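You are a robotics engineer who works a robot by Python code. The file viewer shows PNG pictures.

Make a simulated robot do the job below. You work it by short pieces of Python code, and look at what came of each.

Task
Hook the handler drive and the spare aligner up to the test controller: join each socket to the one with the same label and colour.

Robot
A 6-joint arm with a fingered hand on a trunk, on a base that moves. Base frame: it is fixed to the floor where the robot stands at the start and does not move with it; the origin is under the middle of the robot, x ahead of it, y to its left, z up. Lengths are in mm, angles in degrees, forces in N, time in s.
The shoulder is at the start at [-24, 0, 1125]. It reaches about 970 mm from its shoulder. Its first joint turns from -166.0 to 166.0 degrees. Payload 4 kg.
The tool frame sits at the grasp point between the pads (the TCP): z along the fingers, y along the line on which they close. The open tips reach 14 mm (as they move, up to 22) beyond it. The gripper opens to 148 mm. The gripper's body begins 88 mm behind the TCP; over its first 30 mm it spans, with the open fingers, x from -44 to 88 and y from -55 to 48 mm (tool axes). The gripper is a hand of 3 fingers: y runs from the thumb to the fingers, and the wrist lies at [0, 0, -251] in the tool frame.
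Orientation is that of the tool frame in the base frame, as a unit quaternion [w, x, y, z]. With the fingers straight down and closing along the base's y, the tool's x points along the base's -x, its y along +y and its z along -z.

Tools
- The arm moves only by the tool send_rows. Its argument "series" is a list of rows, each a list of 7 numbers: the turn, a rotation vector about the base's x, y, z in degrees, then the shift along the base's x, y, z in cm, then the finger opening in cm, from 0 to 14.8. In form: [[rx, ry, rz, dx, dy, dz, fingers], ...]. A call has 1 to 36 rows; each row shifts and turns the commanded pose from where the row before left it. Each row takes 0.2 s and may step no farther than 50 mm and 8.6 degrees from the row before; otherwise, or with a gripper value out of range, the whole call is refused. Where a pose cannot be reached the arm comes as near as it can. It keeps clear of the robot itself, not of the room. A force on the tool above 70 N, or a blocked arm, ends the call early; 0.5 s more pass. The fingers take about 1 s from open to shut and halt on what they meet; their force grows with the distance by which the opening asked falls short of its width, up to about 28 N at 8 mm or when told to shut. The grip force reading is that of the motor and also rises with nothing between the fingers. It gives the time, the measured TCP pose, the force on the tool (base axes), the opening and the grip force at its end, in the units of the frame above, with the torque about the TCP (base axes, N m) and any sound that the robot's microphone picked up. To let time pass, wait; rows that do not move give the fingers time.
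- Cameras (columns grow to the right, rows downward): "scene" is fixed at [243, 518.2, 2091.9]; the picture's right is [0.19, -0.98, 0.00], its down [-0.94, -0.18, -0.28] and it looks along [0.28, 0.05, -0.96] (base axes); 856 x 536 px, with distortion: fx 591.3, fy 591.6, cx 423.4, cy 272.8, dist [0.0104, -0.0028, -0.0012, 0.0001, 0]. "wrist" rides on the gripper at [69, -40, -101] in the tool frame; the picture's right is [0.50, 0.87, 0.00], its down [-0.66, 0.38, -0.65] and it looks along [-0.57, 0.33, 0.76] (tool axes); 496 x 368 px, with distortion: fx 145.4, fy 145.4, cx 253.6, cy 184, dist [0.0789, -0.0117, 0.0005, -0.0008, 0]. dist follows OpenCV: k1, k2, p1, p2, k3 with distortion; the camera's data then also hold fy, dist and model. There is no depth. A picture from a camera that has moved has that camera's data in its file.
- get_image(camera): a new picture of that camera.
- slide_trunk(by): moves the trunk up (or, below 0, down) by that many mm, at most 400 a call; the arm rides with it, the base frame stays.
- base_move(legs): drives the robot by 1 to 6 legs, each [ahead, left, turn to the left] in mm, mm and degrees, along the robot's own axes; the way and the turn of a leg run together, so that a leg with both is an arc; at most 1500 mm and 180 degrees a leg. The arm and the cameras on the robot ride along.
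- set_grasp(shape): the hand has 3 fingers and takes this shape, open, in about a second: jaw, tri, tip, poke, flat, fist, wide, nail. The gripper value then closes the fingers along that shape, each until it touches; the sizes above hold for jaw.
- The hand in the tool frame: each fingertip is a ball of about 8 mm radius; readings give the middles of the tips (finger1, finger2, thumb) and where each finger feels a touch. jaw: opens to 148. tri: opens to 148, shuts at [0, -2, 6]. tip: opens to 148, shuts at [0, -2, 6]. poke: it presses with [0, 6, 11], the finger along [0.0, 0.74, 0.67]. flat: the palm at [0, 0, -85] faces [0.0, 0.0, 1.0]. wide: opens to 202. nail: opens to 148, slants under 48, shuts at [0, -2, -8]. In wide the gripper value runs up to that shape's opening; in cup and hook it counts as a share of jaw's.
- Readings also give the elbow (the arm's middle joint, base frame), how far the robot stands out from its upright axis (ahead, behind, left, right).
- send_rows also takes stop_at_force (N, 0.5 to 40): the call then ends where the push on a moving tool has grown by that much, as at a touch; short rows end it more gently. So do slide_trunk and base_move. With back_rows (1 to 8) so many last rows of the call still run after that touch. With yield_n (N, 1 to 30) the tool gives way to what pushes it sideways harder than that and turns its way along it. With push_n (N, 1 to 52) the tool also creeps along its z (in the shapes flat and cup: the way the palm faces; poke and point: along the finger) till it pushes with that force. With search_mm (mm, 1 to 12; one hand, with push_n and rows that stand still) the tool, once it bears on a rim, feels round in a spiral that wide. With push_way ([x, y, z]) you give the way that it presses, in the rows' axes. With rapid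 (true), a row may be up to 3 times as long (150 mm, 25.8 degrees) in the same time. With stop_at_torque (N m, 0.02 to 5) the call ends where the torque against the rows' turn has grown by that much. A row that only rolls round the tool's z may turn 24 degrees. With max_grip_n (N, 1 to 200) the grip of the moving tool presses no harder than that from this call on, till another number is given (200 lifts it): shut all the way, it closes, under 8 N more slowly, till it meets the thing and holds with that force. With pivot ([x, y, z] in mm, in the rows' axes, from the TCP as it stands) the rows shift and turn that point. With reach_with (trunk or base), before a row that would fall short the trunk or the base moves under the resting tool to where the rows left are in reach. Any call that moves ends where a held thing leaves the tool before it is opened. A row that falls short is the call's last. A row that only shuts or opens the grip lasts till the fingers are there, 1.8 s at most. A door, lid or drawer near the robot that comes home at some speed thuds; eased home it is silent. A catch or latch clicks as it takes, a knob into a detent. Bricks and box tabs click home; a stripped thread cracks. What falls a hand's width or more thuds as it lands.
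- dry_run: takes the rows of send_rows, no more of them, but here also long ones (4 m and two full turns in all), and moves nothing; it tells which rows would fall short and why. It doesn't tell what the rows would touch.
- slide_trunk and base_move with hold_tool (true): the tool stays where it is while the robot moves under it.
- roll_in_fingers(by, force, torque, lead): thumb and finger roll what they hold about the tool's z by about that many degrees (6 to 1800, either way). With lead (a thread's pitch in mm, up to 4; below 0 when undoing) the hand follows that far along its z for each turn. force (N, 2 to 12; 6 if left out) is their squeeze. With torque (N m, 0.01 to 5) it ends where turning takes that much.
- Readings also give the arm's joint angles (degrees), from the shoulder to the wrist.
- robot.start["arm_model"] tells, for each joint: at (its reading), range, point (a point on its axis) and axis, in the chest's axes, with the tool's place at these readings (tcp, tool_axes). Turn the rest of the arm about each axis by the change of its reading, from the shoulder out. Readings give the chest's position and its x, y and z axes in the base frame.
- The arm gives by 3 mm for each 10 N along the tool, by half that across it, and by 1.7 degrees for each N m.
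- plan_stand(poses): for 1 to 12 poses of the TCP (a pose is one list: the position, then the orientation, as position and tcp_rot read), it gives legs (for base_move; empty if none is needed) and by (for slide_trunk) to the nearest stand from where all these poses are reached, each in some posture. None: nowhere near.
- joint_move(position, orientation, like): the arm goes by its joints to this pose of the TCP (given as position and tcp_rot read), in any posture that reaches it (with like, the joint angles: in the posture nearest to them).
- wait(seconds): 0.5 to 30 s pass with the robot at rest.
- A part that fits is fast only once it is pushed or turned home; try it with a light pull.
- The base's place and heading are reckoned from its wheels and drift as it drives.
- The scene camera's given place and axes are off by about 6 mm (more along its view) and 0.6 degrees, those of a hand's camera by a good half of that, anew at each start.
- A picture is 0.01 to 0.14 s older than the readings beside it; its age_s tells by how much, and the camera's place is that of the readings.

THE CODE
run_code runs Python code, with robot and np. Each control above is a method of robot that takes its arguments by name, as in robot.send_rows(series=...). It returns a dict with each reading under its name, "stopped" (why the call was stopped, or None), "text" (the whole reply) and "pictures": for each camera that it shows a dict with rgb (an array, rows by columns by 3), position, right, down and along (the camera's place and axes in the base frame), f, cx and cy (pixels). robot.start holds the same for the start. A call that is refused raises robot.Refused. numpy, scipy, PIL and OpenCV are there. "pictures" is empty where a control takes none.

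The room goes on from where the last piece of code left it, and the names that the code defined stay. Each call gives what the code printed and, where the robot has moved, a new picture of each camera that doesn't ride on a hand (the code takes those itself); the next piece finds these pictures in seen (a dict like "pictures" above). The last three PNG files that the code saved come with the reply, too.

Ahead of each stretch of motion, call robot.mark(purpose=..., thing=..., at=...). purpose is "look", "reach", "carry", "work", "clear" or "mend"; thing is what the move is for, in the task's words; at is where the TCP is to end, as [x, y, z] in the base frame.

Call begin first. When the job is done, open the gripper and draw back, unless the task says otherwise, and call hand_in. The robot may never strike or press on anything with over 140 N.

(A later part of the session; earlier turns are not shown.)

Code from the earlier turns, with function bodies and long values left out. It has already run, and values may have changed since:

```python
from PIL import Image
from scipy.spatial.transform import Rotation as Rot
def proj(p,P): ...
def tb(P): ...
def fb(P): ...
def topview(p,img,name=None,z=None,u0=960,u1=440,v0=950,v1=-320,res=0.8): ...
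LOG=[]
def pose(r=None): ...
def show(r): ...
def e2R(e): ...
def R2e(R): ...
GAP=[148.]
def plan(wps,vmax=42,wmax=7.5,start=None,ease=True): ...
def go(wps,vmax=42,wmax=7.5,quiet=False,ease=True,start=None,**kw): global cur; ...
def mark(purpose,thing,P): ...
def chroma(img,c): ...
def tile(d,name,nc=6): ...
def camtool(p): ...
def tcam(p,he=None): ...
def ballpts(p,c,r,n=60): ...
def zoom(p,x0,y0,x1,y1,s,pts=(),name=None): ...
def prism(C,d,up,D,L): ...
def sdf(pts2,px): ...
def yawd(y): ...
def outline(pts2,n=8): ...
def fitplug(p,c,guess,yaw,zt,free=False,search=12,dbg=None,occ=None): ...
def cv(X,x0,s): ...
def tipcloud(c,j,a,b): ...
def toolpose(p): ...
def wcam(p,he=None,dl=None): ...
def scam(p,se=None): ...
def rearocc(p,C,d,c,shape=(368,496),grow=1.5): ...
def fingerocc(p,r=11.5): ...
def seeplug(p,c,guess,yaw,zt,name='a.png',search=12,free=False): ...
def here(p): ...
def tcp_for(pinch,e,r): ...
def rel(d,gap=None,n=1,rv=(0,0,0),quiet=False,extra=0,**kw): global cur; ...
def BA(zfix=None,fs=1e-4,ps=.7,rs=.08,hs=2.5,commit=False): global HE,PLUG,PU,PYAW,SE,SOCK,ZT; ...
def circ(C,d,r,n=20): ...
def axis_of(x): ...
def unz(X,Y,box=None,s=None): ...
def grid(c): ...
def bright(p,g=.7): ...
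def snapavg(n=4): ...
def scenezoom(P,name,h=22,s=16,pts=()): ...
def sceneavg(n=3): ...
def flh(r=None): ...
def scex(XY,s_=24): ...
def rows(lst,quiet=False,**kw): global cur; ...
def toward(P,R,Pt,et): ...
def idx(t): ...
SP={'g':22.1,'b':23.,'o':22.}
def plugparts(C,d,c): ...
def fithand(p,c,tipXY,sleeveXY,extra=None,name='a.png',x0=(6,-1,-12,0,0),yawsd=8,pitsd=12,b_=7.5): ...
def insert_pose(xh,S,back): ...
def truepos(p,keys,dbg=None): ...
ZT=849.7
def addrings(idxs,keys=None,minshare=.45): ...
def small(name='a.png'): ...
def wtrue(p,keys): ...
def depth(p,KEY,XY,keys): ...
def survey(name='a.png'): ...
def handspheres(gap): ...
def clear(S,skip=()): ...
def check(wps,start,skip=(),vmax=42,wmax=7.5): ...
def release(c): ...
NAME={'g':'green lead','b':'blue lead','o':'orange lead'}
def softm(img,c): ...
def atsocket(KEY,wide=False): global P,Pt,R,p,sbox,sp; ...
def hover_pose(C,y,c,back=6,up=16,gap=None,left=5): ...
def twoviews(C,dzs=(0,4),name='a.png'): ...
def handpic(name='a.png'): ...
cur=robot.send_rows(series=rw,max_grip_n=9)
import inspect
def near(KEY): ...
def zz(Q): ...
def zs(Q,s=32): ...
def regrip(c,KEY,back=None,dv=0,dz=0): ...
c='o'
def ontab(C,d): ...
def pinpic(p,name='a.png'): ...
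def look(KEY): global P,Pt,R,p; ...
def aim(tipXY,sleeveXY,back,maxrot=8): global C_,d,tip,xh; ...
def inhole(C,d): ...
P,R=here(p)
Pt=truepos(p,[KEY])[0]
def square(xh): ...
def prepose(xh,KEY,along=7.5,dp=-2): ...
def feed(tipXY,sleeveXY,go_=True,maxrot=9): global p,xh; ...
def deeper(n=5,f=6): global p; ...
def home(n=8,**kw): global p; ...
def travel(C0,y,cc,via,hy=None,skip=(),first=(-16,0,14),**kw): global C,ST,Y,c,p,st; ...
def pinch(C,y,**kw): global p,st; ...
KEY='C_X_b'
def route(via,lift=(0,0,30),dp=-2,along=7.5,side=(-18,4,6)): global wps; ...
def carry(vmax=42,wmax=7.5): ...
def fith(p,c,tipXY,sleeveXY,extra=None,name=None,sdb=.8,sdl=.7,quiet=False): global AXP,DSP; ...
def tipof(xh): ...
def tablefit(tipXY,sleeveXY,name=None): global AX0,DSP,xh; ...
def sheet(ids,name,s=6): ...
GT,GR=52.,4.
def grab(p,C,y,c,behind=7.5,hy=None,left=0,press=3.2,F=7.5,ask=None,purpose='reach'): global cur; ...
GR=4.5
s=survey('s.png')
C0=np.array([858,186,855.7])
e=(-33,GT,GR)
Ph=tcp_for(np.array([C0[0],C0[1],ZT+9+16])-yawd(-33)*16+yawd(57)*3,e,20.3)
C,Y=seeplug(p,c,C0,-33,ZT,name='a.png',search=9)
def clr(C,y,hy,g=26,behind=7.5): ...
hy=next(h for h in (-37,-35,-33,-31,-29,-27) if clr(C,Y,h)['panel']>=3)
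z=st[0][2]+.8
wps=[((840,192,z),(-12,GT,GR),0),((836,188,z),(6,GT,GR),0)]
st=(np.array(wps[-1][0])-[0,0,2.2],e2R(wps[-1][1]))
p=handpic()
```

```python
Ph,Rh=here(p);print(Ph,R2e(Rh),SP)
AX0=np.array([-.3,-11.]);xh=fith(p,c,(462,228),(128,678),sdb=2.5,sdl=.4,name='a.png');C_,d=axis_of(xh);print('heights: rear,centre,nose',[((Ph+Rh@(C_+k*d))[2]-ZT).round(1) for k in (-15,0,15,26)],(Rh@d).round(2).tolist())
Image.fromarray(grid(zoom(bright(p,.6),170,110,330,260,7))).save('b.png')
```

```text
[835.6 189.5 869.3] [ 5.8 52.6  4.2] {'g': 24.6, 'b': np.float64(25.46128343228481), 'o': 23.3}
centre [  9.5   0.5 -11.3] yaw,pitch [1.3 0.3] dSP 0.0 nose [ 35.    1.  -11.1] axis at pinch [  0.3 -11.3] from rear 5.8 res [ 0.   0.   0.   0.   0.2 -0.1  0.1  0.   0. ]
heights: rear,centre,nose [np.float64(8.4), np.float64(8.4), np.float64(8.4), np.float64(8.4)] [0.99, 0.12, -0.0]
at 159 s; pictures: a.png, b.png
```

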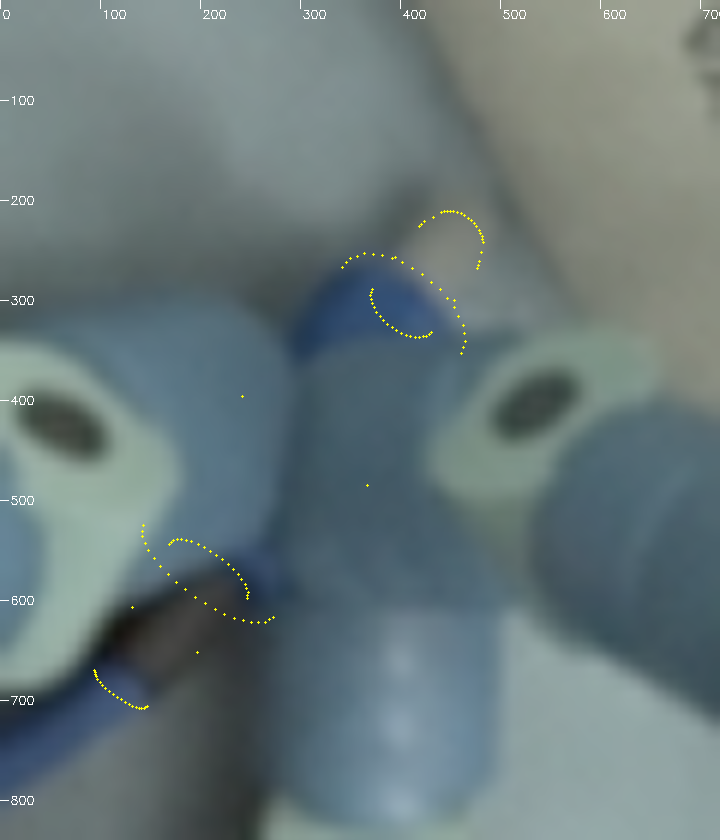

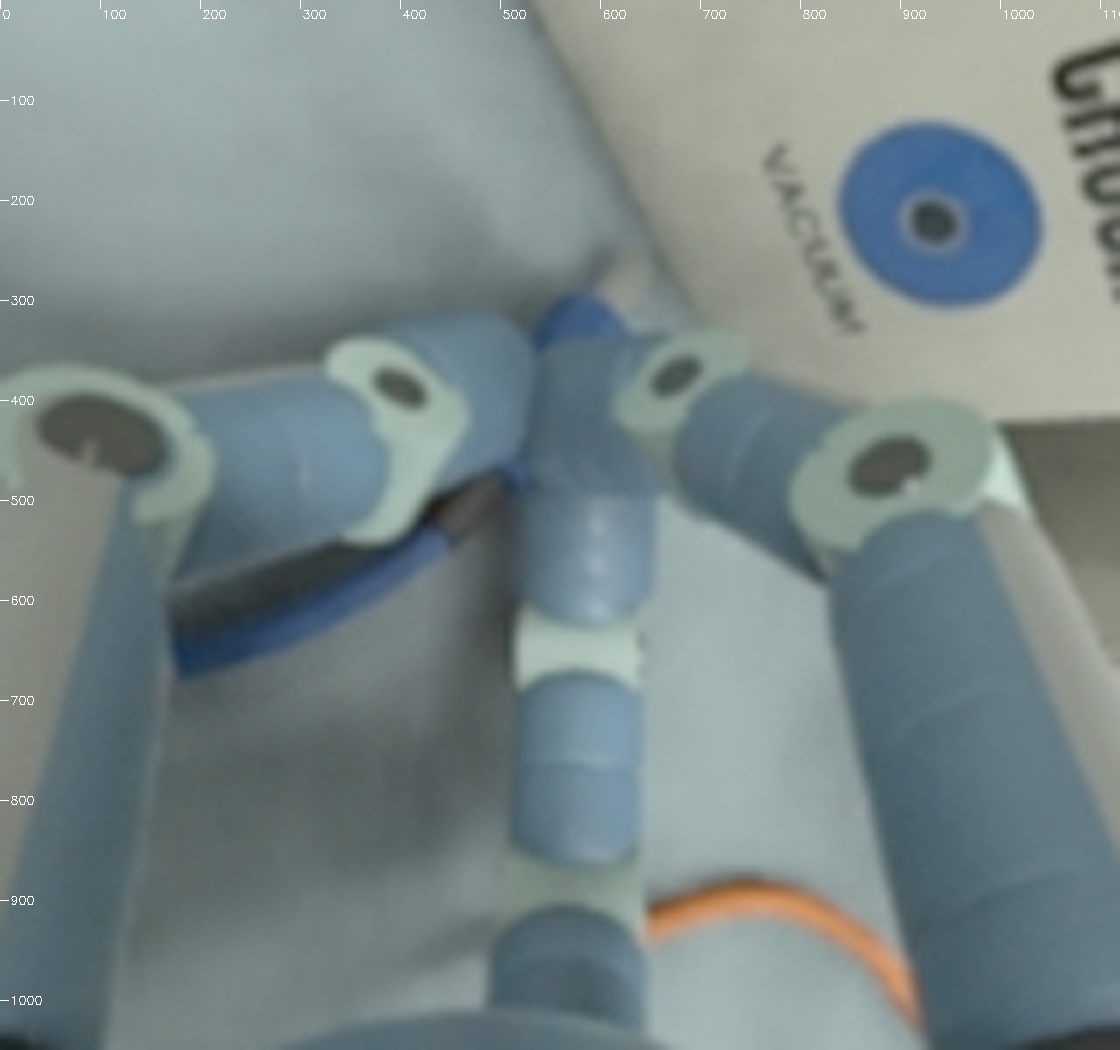

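```python
mark('carry',NAME[c],st[0]+[0,0,14]);rows([([0,0,7],0),([0,0,7],0)]);p=handpic();p2=p
rows([([0,0,2],0),([0,0,2],0),([0,0,2],0)]);p=handpic('b.png')
```

```text
t 160.1 P [835.7 188.4 880.3] F [-0.  -0.1 -0.6] T [0.02, 0.0, 0.0] gap 0.1 gf 4.7 stop stopped in row 2: the held thing left the tool; the commanded pose is now the measured one 
  tips [[4.8, 2.5, 6.4], [-8.4, 4.5, 6.8], [0.0, -9.2, 6.9]] q [15.8, 40.8, 0.0, 112.7, -35.6, -36.5, 81.5] {"joints allow a turn about the tool's z of": [90.0, -250.0], 'stopped in row 2': 'the held thing left the tool; the commanded pose is now the measured one'}
tips flh [array([8.4, 0.2, 0.5]), array([ 2.4, -8.1, -8.1]), array([ 2.7,  8. , -7.8])] touch []
t 161.0 P [834.5 189.3 886.5] F [ 0.3  0.4 -0.2] T [0.01, -0.02, -0.01] gap 0.1 gf 8.8 stop None 
  tips [[4.0, 2.8, 6.1], [-6.9, 2.5, 5.4], [0.2, -6.9, 5.7]] q [15.8, 40.0, 0.0, 112.9, -36.1, -36.1, 82.1] {"joints allow a turn about the tool's z of": [90.0, -250.0]}
tips flh [array([ 7.8, -0.4,  0.2]), array([ 1.5, -5.6, -7. ]), array([ 2.6,  6.1, -6. ])] touch []
at 161 s; pictures: scene, a.png, b.png
```

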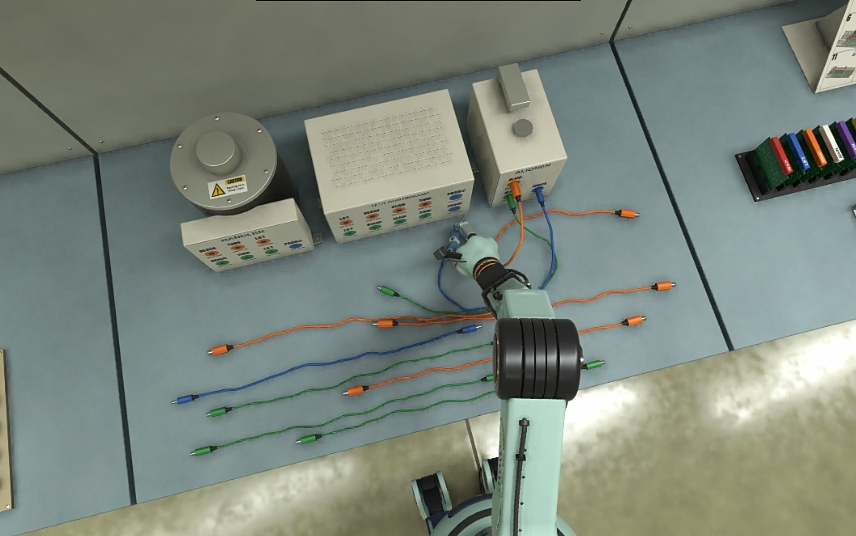

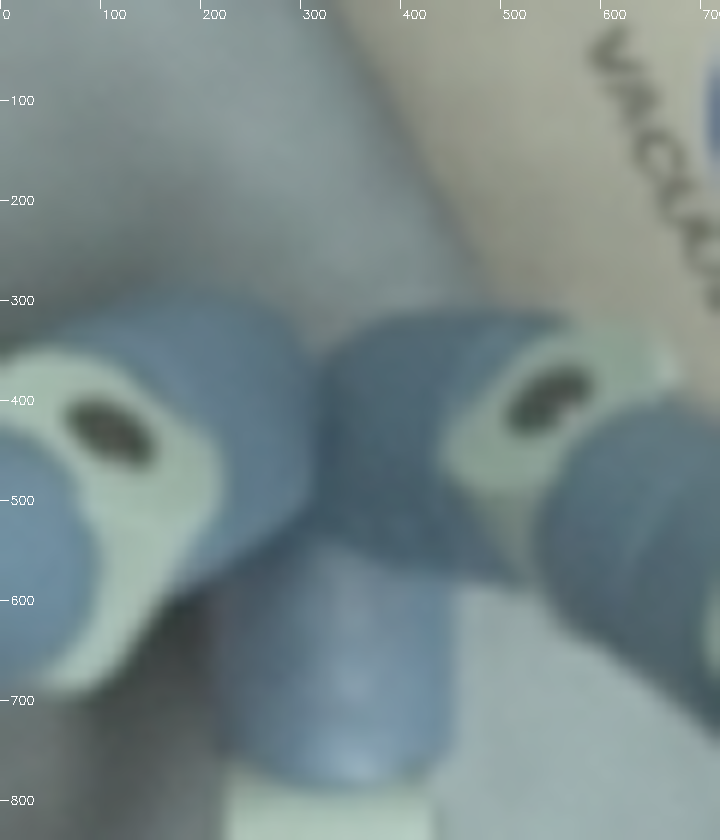

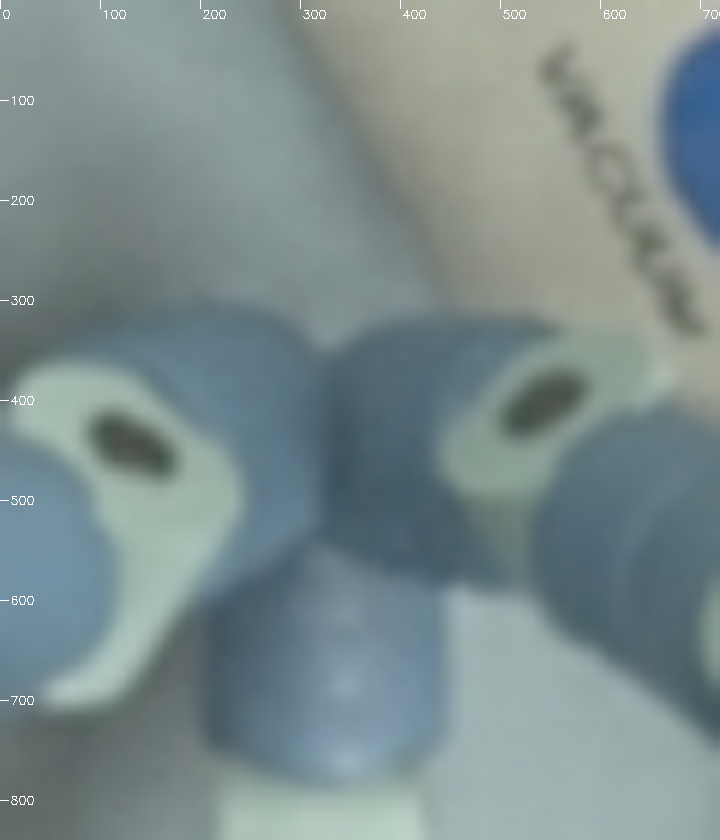

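```python
st=pose();e=(-20,GT,GR);C0=np.array([848,190,855.7])
Ph=tcp_for(np.array([C0[0],C0[1],ZT+9+16])-yawd(-20)*16+yawd(70)*4,e,20.3)
mark('mend',NAME[c],Ph);go([(Ph,e,26)],25,start=st)
p=snapavg();topview(wcam(p),bright(p)['rgb'],'b.png',z=ZT+6,u0=900,u1=780,v0=260,v1=130,res=.2)
C,Y=seeplug(p,c,C0,-25,ZT,name='a.png',search=15)
```

```text
t 162.3 P [836.  196.4 885.8] F [-0.4  0.1  0.2] T [-0.03, -0.01, -0.04] gap 25.5 gf 0.1 stop None 
  tips [[18.0, 11.2, 6.1], [-18.1, 9.9, 5.6], [0.4, -21.5, 5.9]] q [4.0, 39.1, 0.0, 114.9, 17.0, -34.2, 60.0] {"joints allow a turn about the tool's z of": [110.0, -230.0]}
plug [851.7 185.4 855.7] -41.3 [] 0.059
at 162 s; pictures: scene, b.png, a.png
```

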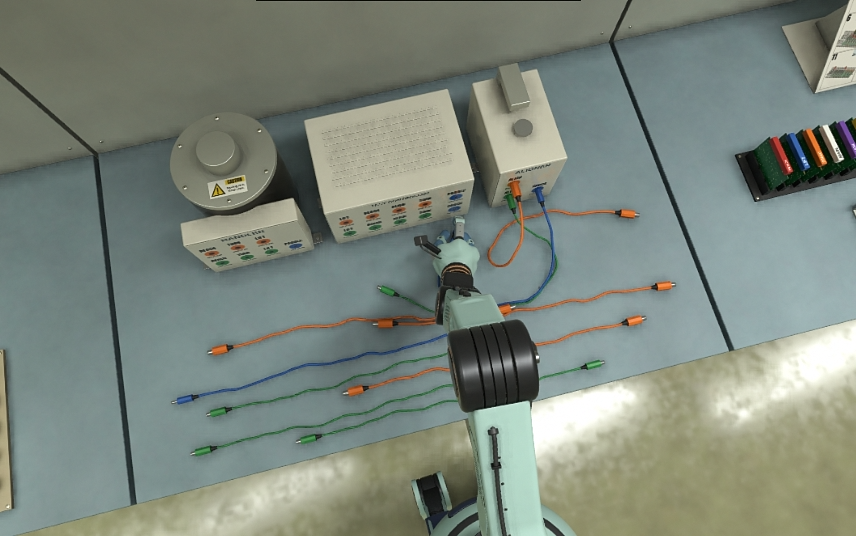

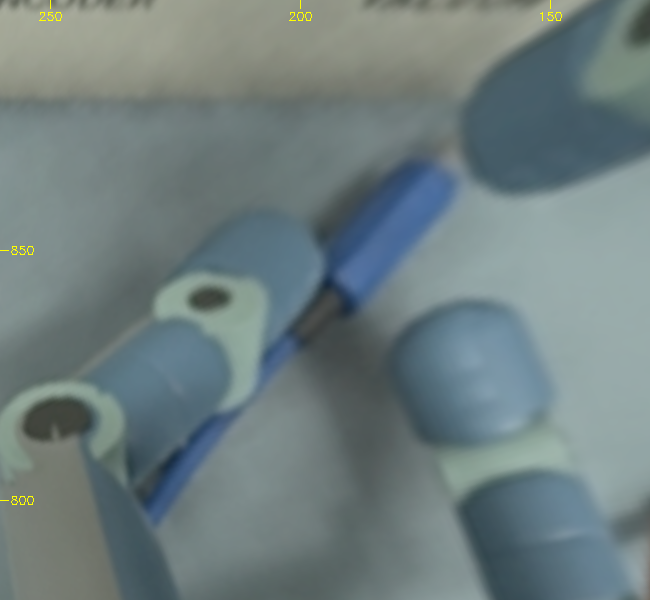

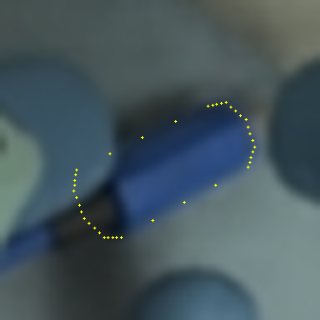

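```python
exec(inspect.getsource(grab).replace('],9,3,start','],9,6,start'))
C=np.array([852.7,184,855.7]);st=grab(p,C,Y,c,behind=7.5,hy=-39,ask=14,press=2.5,F=8,purpose='mend');z=st[0][2]+1.5
GAP[0]=10.5;wps=[((838,191,z),(-16,GT,GR),10.5),((835,187,z),(3,GT,GR),10.5)]
mark('carry',NAME[c],wps[-1][0]);go(wps,20,7,start=st,quiet=True)
rows([([0,0,-1.8],10.5),([0,0,0],10.5)]);st=(np.array(wps[-1][0])-[0,0,1.8],e2R(wps[-1][1]));p=handpic()
```

```text
t 164.6 P [847.  190.4 866.6] F [0.7 0.9 2.5] T [-0.03, -0.05, 0.05] gap 15.3 gf 4.3 stop None 
  tips [[5.8, 3.1, 2.1], [-9.4, 8.0, 5.3], [-0.3, -13.4, 5.3]] q [-2.5, 44.4, 0.0, 105.7, 56.1, -36.8, 41.4] {'touch': [[2.0, 3.8, 10.4], [-7.9, 4.1, 4.7], [-2.5, -10.3, 6.7]], "joints allow a turn about the tool's z of": [130.0, -210.0]}
tips flh [array([5.6, 0.2, 4. ]), array([  1.7, -11.6,  -6.5]), array([ 0. , 11.5, -8.7])] touch [array([10.5, -2.3, -3.4]), array([ 0.9, -7.5, -6.7]), array([ 0.9,  7.7, -9.9])]
t 167.4 P [835.  187.7 867.5] F [-0.1  1.2  2.5] T [0.02, -0.01, 0.0] gap 12.8 gf 7.6 stop None 
  tips [[6.3, 3.2, 3.3], [-10.8, 9.0, 5.7], [0.3, -12.8, 5.1]] q [14.7, 42.3, 0.0, 112.5, -29.6, -36.3, 78.5] {'touch': [[0.9, 3.9, 9.4], [-7.5, 4.1, 6.0], [-3.0, -10.2, 8.1]], "joints allow a turn about the tool's z of": [90.0, -250.0]}
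tips flh [array([6.9, 0.4, 3.6]), array([  1.6, -13.2,  -7.3]), array([ 0.4, 11.2, -8. ])] touch [array([ 9.1, -2.9, -3.5]), array([ 2.1, -7.3, -7.2]), array([  1.8,   7.3, -11. ])]
at 167 s; pictures: scene, a.png
```

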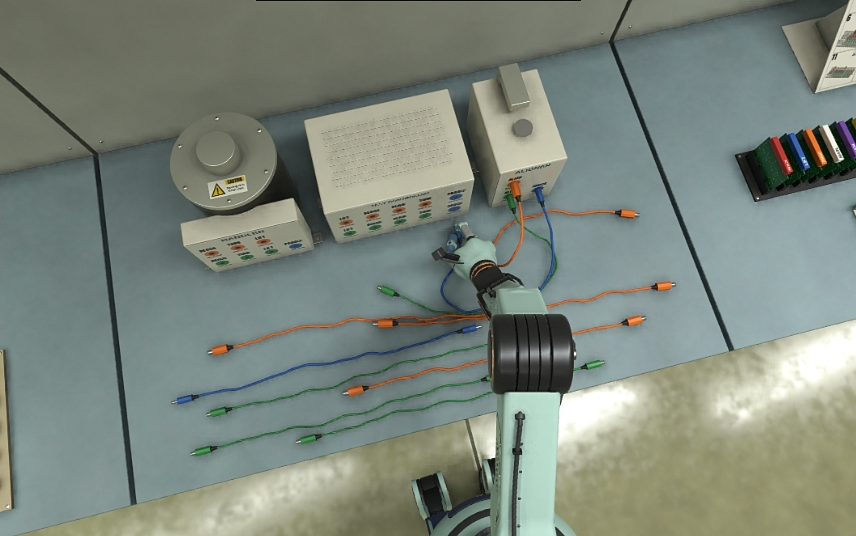

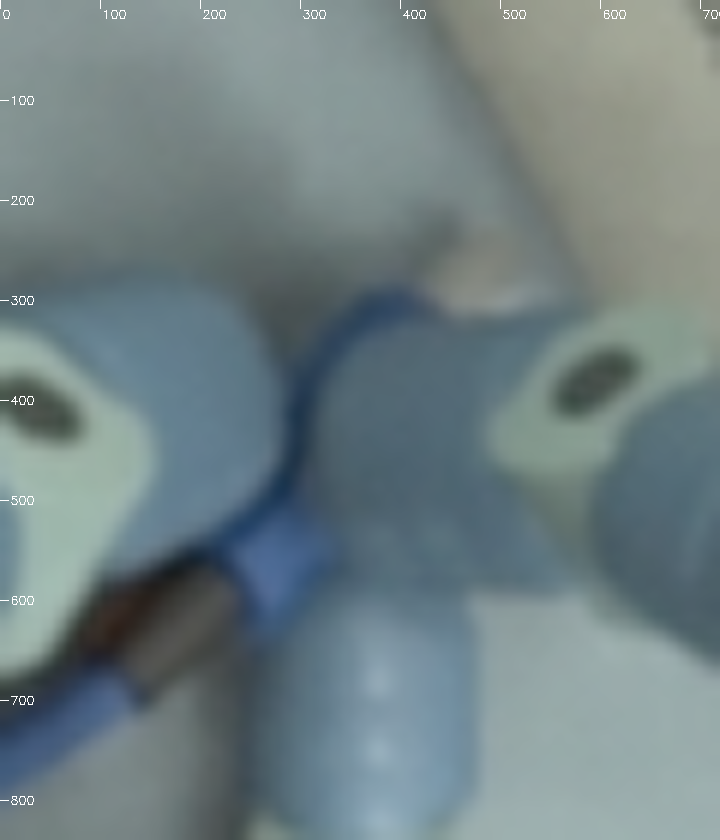

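```python
Ph,Rh=here(p);print(Ph,R2e(Rh),st[0]);SP['b']=25.6
AX0=np.array([-.3,-11.]);xh=fith(p,c,(484,264),(120,680),sdb=2.5,sdl=.4);C_,d=axis_of(xh);print('heights: rear,centre,nose',[((Ph+Rh@(C_+k*d))[2]-ZT).round(1) for k in (-15,0,15,26)],(Rh@d).round(2).tolist())
tablefit((484,264),(120,680),name='a.png')
```

```text
[835.5 187.1 867. ] [ 2.8 51.8  4. ] [835. 187. 865.]
centre [  8.8  -1.  -10.8] yaw,pitch [-3.3  1. ] dSP -0.0 nose [ 34.4  -2.5 -10.3] axis at pinch [ -0.6 -10.9] from rear 6.5 res [-0.  -0.  -0.   0.  -0.1  0.  -0.3  0.1 -0. ]
heights: rear,centre,nose [np.float64(6.5), np.float64(6.4), np.float64(6.2), np.float64(6.2)] [1.0, -0.01, -0.01]
centre [  9.   -1.3 -11.1] yaw,pitch [-3.1  1.4] dSP -0.1 nose [ 34.5  -2.6 -10.5] axis at pinch [ -0.8 -11.3] from rear 6.3 res [-0.  -0.  -0.   0.  -0.1 -0.4 -0.3  0.1 -0.   0.1 -0. ]
at 167 s; pictures: a.png
```

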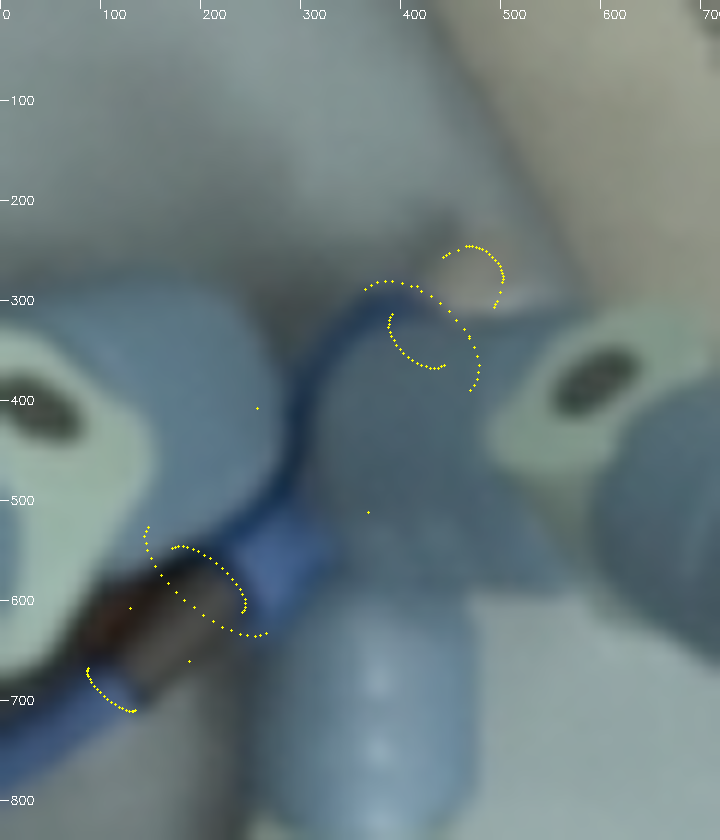

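```python
def feed(tipXY,sleeveXY,maxrot=9,bias=(0,0,0),auto=True):
    """slide the pin onto the hole along the camera's line of sight, then in"""
    global xh,p
    xh=fith(p,c,tipXY,sleeveXY);t,r,d=tipof(xh);S=SOCK[KEY]+bias;tip=Pt+R@t;dw=R@d
    rv=np.degrees(np.cross(dw,[1,0,0]));a=np.linalg.norm(rv);rv=rv*(0 if a<3.5 else min(1,maxrot/a))
    R2=Rot.from_rotvec(rv,degrees=True).as_matrix()@R;rw=R2@r
    A=S-2.8*rw;dP=A-R2@t-Pt;print('tip-S',tip-S,'dir',dw.round(2).tolist(),'move',dP,rv)
    g=GAP[0];n=2 if a>=6 or np.linalg.norm(dP)>7 else 1;mark('work',NAME[c],Pt+dP+[9,-1,-2])
    rows([(dP/n,g,rv/n)]*n+[(2.2*rw,g),(.9*rw+[.8,0,0],g),([1.7,0,0],g)])
    p=handpic();F=tb(cur['contact_force'])
    if auto and F[0]>-1.6 and not cur['stopped']:
        rows([([2,0,0],g)]*3);p=handpic('b.png')
Pi,ei=prepose(xh,KEY,7.5,0);print(Pi,ei)
P1=st[0]+[0,0,-1.3];GAP[0]=10.5
wps=[(P1,R2e(st[1]),10.5,.1),(P1+[3,0,24],(ei[0],ei[1],2.5),7),(Pi,ei,7,.8)]
rw,S_=plan(wps[1:],26,6,start=(P1,st[1]));rw=[[0,0,0,0,0,-.13,1.05]]+[r_[:6]+[.7] for r_ in rw];print(len(rw))
mark('carry',NAME[c],Pi);cur=robot.send_rows(series=rw,max_grip_n=8);GAP[0]=7;show(cur);flh();look(KEY)
```

```text
[842.8 190.1 916.1] [ 3.1 51.6  0. ]
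5
t 168.9 P [843.2 191.  917.3] F [-0.6  0.7  0.1] T [-0.01, -0.0, 0.02] gap 14.6 gf 3.7 stop None 
  tips [[8.3, 4.7, 3.4], [-12.2, 7.1, 5.5], [-0.1, -13.6, 4.8]] q [12.6, 35.3, 0.0, 113.4, -26.0, -29.3, 74.4] {'touch': [None, [-8.9, 3.1, 5.6], [-3.4, -9.2, 4.9]], "joints allow a turn about the tool's z of": [90.0, -240.0]}
tips flh [array([8.5, 0.1, 5.6]), array([  0.2, -12.2,  -8.9]), array([-0.3, 11.7, -8.4])] touch [None, array([ 0.8, -7.1, -8.3]), array([-0.6,  6.3, -9. ])]
true [844.  190.9 917. ] [ 0.4 -0.2 -0.3] ['C_X_b', 'C_PADDLE_b'] [ 0.2 -0.1 -0.1  0. ]
at 169 s; pictures: scene, a.png
```

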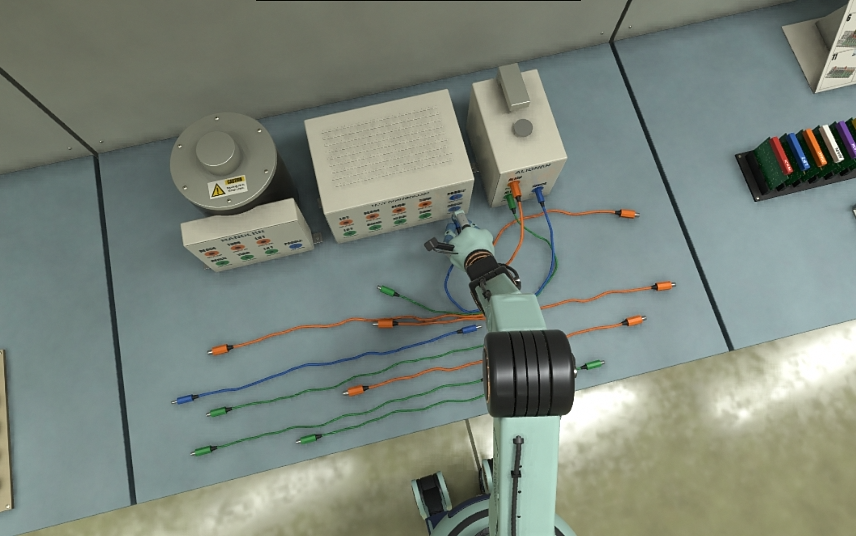

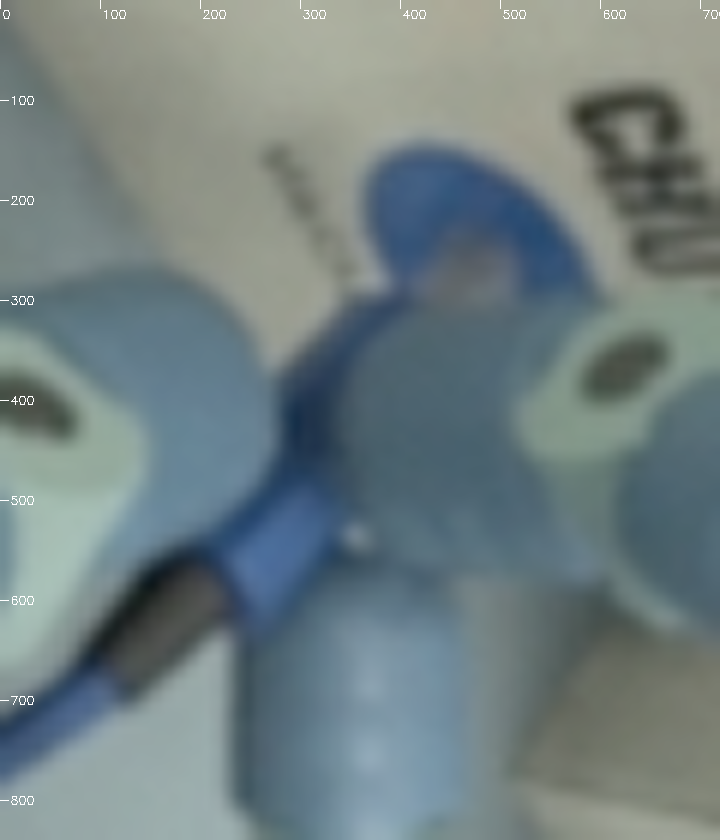

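```python
feed((482,266),(110,680))
```

```text
centre [  8.8  -1.2 -11.7] yaw,pitch [-3.2  2.4] dSP -0.0 nose [ 34.3  -2.7 -10.6] axis at pinch [ -0.8 -12. ] from rear 6.5 res [-0.  -0.   0.   0.   0.  -0.  -0.3  0.2 -0. ]
tip-S [-3.6  3.5  6.5] dir [1.0, -0.01, 0.01] move [ 1.9 -2.4 -4.6] [-0.  0.  0.]
t 170.2 P [850.1 188.1 911.1] F [-2.1 -0.1  0. ] T [0.01, 0.04, 0.0] gap 15.2 gf 3.8 stop None 
  tips [[8.3, 4.7, 3.4], [-12.0, 9.0, 4.3], [-0.1, -13.6, 4.8]] q [12.9, 36.6, 0.0, 111.9, -26.7, -29.2, 74.9] {'touch': [None, [-9.0, 2.8, 6.2], [-2.9, -8.9, 5.2]], "joints allow a turn about the tool's z of": [90.0, -240.0]}
tips flh [array([8.5, 0.1, 5.6]), array([ -0.1, -13.8,  -7.3]), array([-0.3, 11.7, -8.4])] touch [None, array([ 1.1, -6.9, -8.8]), array([-0. ,  6.3, -8.7])]
at 170 s; pictures: scene, a.png
```

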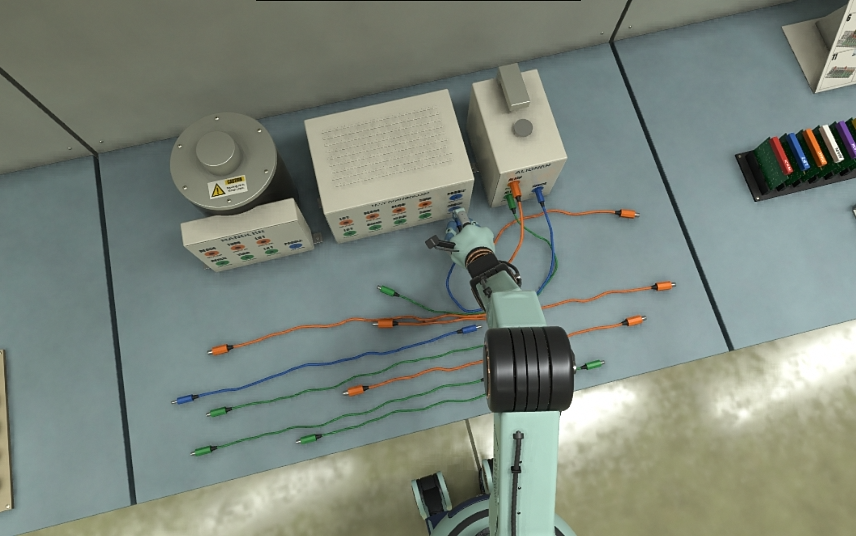

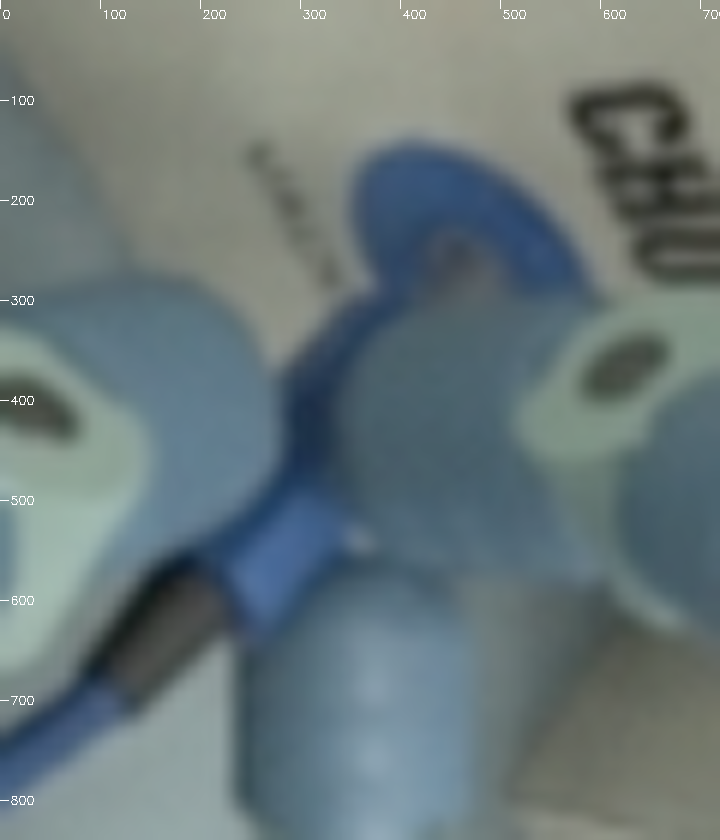

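```python
rows([([1.8,0,0],7)]*5,max_grip_n=10);p=handpic()
```

```text
t 171.4 P [855.3 187.5 911.3] F [-5.9 -0.8  1.9] T [-0.03, 0.05, -0.02] gap 11.7 gf 9.9 stop None 
  tips [[1.6, 1.3, -0.6], [-10.1, 8.2, 5.2], [0.7, -10.9, 4.5]] q [12.8, 37.2, 0.0, 110.5, -27.3, -28.2, 75.7] {'touch': [[-1.1, -0.9, 5.0], [-8.2, 2.7, 10.0], [-2.6, -6.7, 6.6]], "joints allow a turn about the tool's z of": [90.0, -250.0]}
tips flh [array([ 0.7, -0.3,  2. ]), array([  1.4, -12.2,  -6.8]), array([ 0.7,  9.8, -6.6])] touch [array([ 3.1,  0.2, -4.1]), array([  4.5,  -6.4, -10.6]), array([ 1.9,  4.5, -8.4])]
at 171 s; pictures: scene, a.png
```

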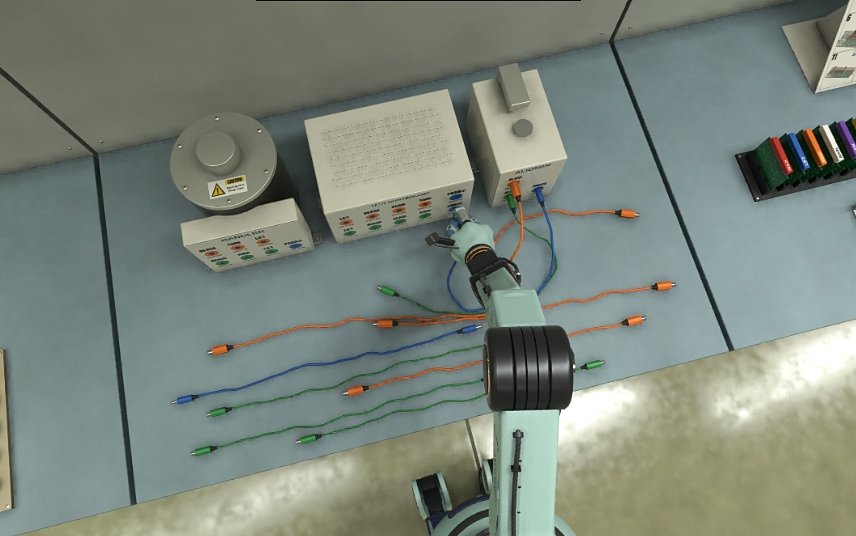

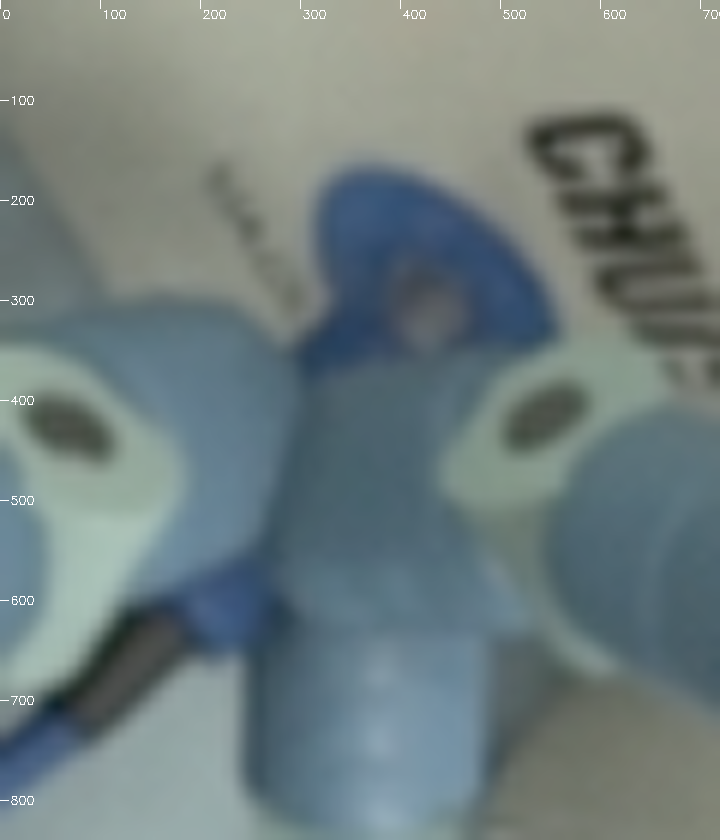

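```python
print(depth(p,KEY,(68,725),[KEY]),depth(LOG[-2],KEY,(108,695),[KEY]))
P,R=here(p);Pt=truepos(p,[KEY])[0];S=SOCK[KEY];w=wcam(p,dl=np.r_[fb(Pt-P),0,0,0]);print(zz(S),zz(S-[10,0,0]),zz(S-[50,0,0]),Pt)
Image.fromarray(grid(zoom(bright(p,.6),243,140,273,170,28,proj(w,fb(circ(S,np.array([1.,0,0]),3.2)))))).save('a.png',compress_level=1)
sp,sbox=scenezoom(S+[-20,0,0],'b.png',h=18,s=22,pts=[S,S-[12,0,0],S-[50,0,0]])
```

```text
(np.float64(9.7), array([-0.5,  0.3])) (np.float64(11.0), array([-0.5,  0.3]))
[435.2 297.2] [370.1 371.5] [ 68.4 713.7] [855.3 186.1 911.1]
at 171 s; pictures: a.png, b.png
```

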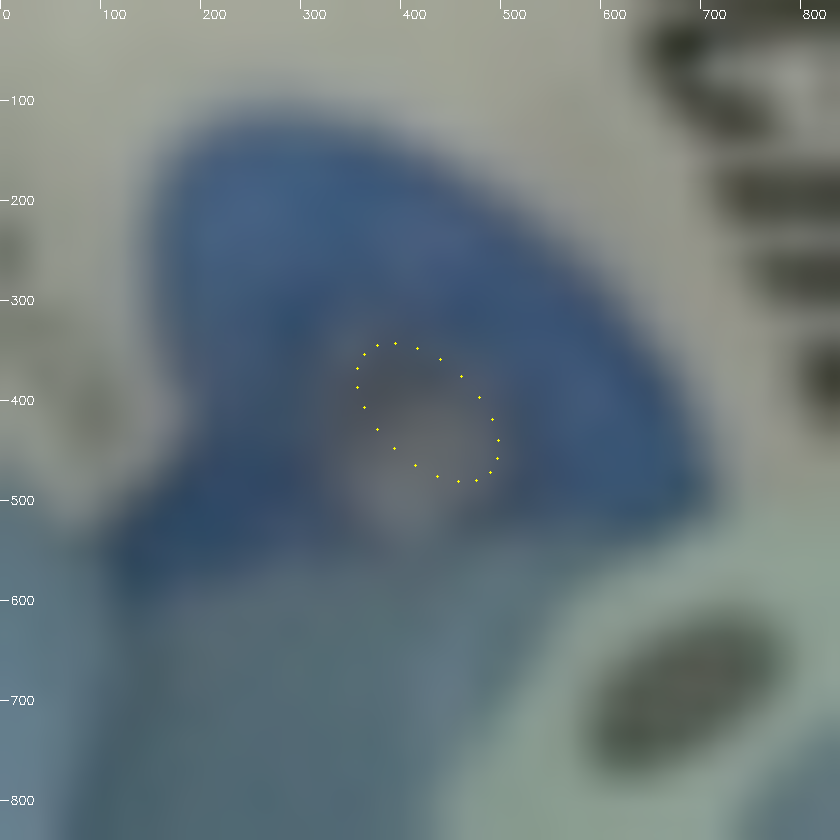

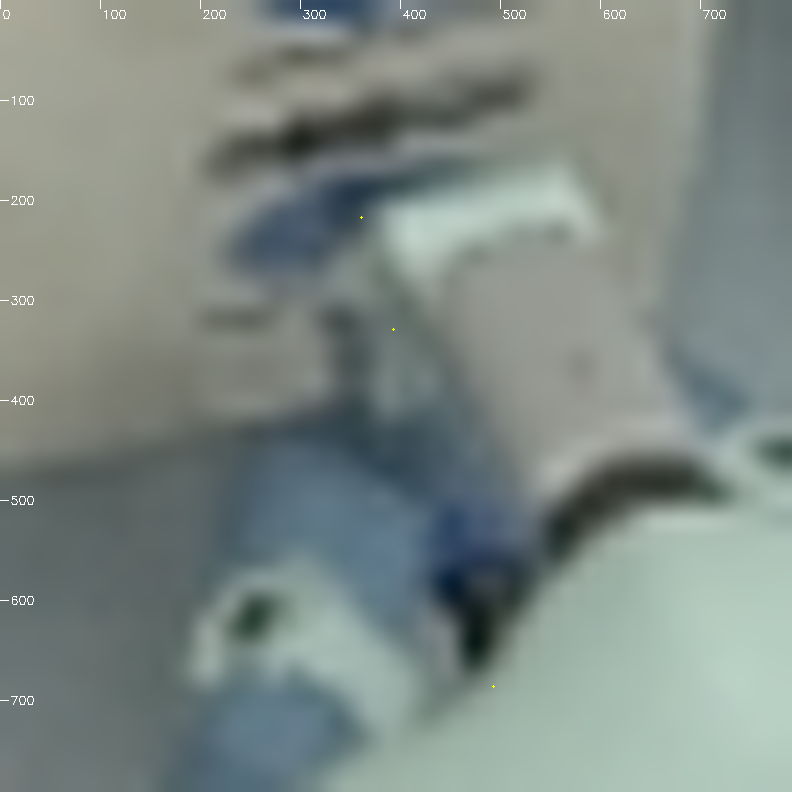

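```python
rows([([0,-.4,1.6],7),([1,0,0],7)],max_grip_n=9);p=handpic()
```

```text
t 172.2 P [857.9 187.7 913.2] F [-5.5 -0.1  0.3] T [-0.02, 0.04, -0.01] gap 11.0 gf 9.0 stop None 
  tips [[1.6, 1.3, -0.6], [-10.1, 8.2, 5.2], [-0.3, -10.2, 5.1]] q [12.8, 37.1, 0.0, 110.2, -27.5, -27.8, 76.1] {'touch': [None, [-9.0, 2.5, 10.0], [-3.4, -6.0, 5.4]], "joints allow a turn about the tool's z of": [90.0, -250.0]}
tips flh [array([ 0.7, -0.3,  2. ]), array([  1.4, -12.2,  -6.8]), array([ 0.8,  8.7, -7.3])] touch [None, array([  4. ,  -6.7, -11.2]), array([ 0.7,  3.5, -8. ])]
at 172 s; pictures: scene, a.png
```

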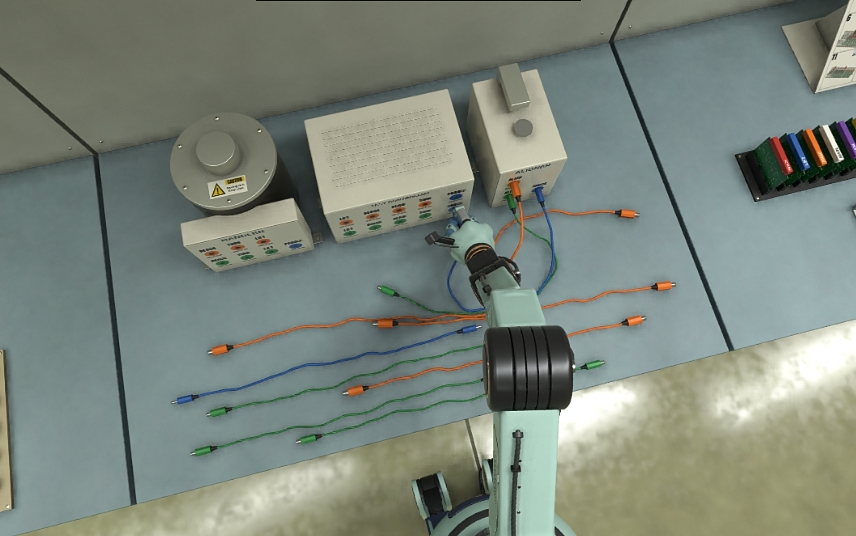

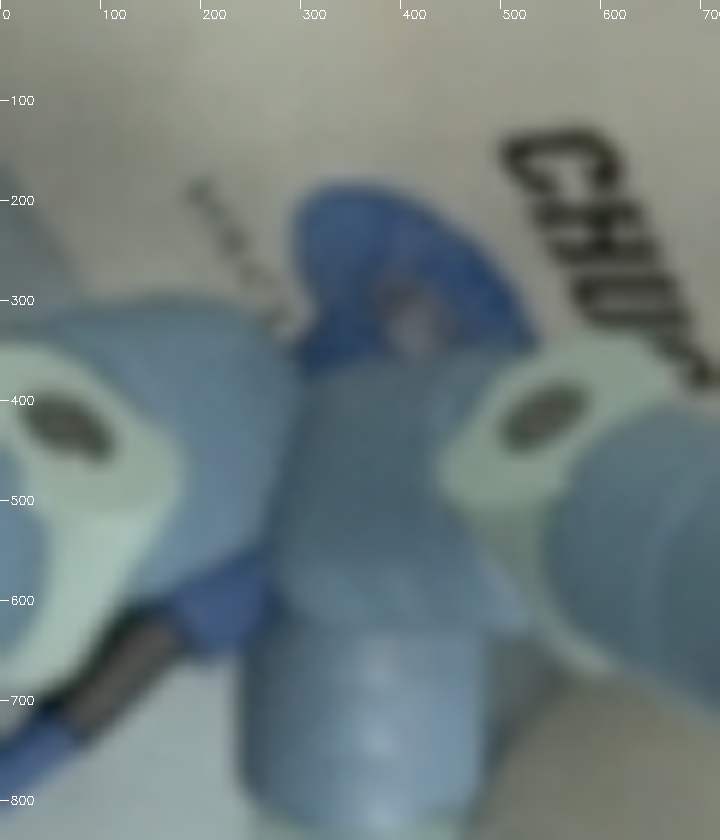

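```python
rows([([1.4,0,0],7)]*3);p=handpic()
```

```text
t 173.1 P [863.5 186.5 914. ] F [-3.5  2.2  4.4] T [0.05, 0.03, 0.0] gap 11.1 gf 8.6 stop None 
  tips [[2.6, 1.4, 1.1], [-8.4, 6.9, 3.9], [-0.2, -9.6, 3.7]] q [12.7, 37.4, 0.0, 109.1, -28.2, -27.4, 76.8] {'touch': [None, None, [-2.4, -8.1, 6.3]], "joints allow a turn about the tool's z of": [90.0, -250.0]}
tips flh [array([2.7, 0.1, 1.7]), array([  0.8, -10.2,  -5.4]), array([-0. ,  8.2, -6.2])] touch [None, None, array([ 1.3,  5.8, -8.7])]
at 173 s; pictures: scene, a.png
```

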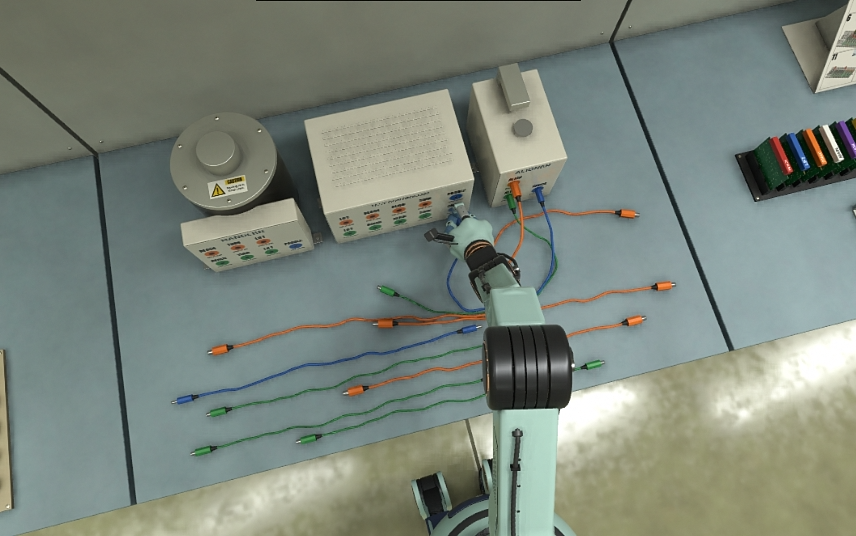

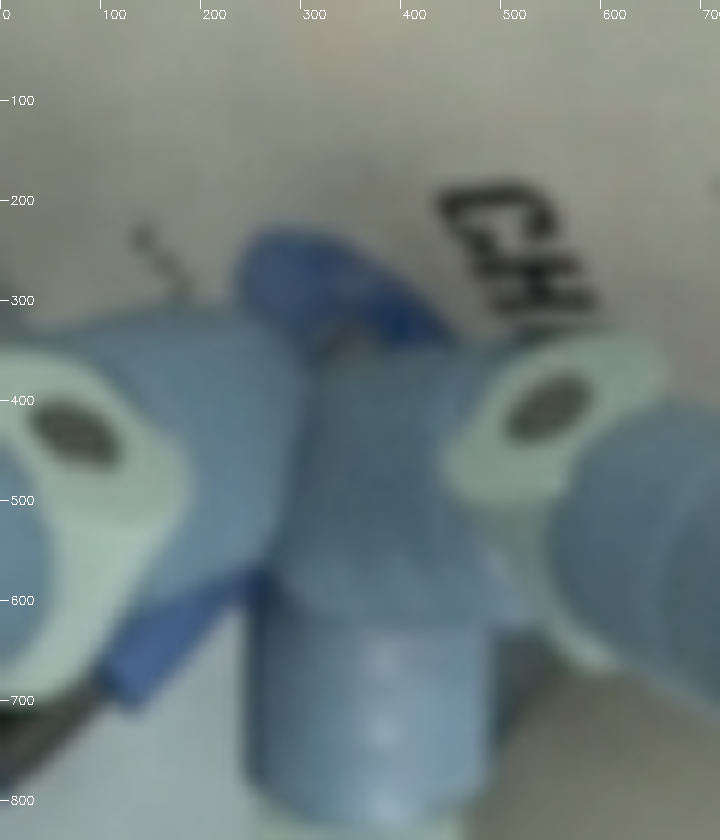

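```python
rows([([-1.5,0,1.5],17),([0,0,0],22)],quiet=True)
P,R=pose();T=SOCK[KEY]+[-46,1,5];dP,rv=toward(P,R,T,(0,54,0));print(dP,rv)
rows([(dP*[.6,.5,.2],22,rv/2),(dP*[.4,.5,.8],22,rv/2)]);p=handpic()
```

```text
[-24.9  -0.6 -11.4] [ 0.6 -2.6 -2.7]
t 175.3 P [837.5 185.3 902.6] F [-0.8 -0.5 -0.2] T [-0.01, -0.02, 0.02] gap 22.5 gf 0.1 stop None 
  tips [[16.3, 9.3, 5.9], [-17.6, 9.0, 6.9], [0.5, -19.0, 6.2]] q [12.9, 37.6, 0.0, 115.5, -19.7, -35.7, 70.2] {"joints allow a turn about the tool's z of": [100.0, -240.0]}
tips flh [array([16. ,  0.1, 11.4]), array([ -1. , -16.6, -12.7]), array([ -0.5,  16.7, -11. ])] touch []
at 175 s; pictures: scene, a.png
```

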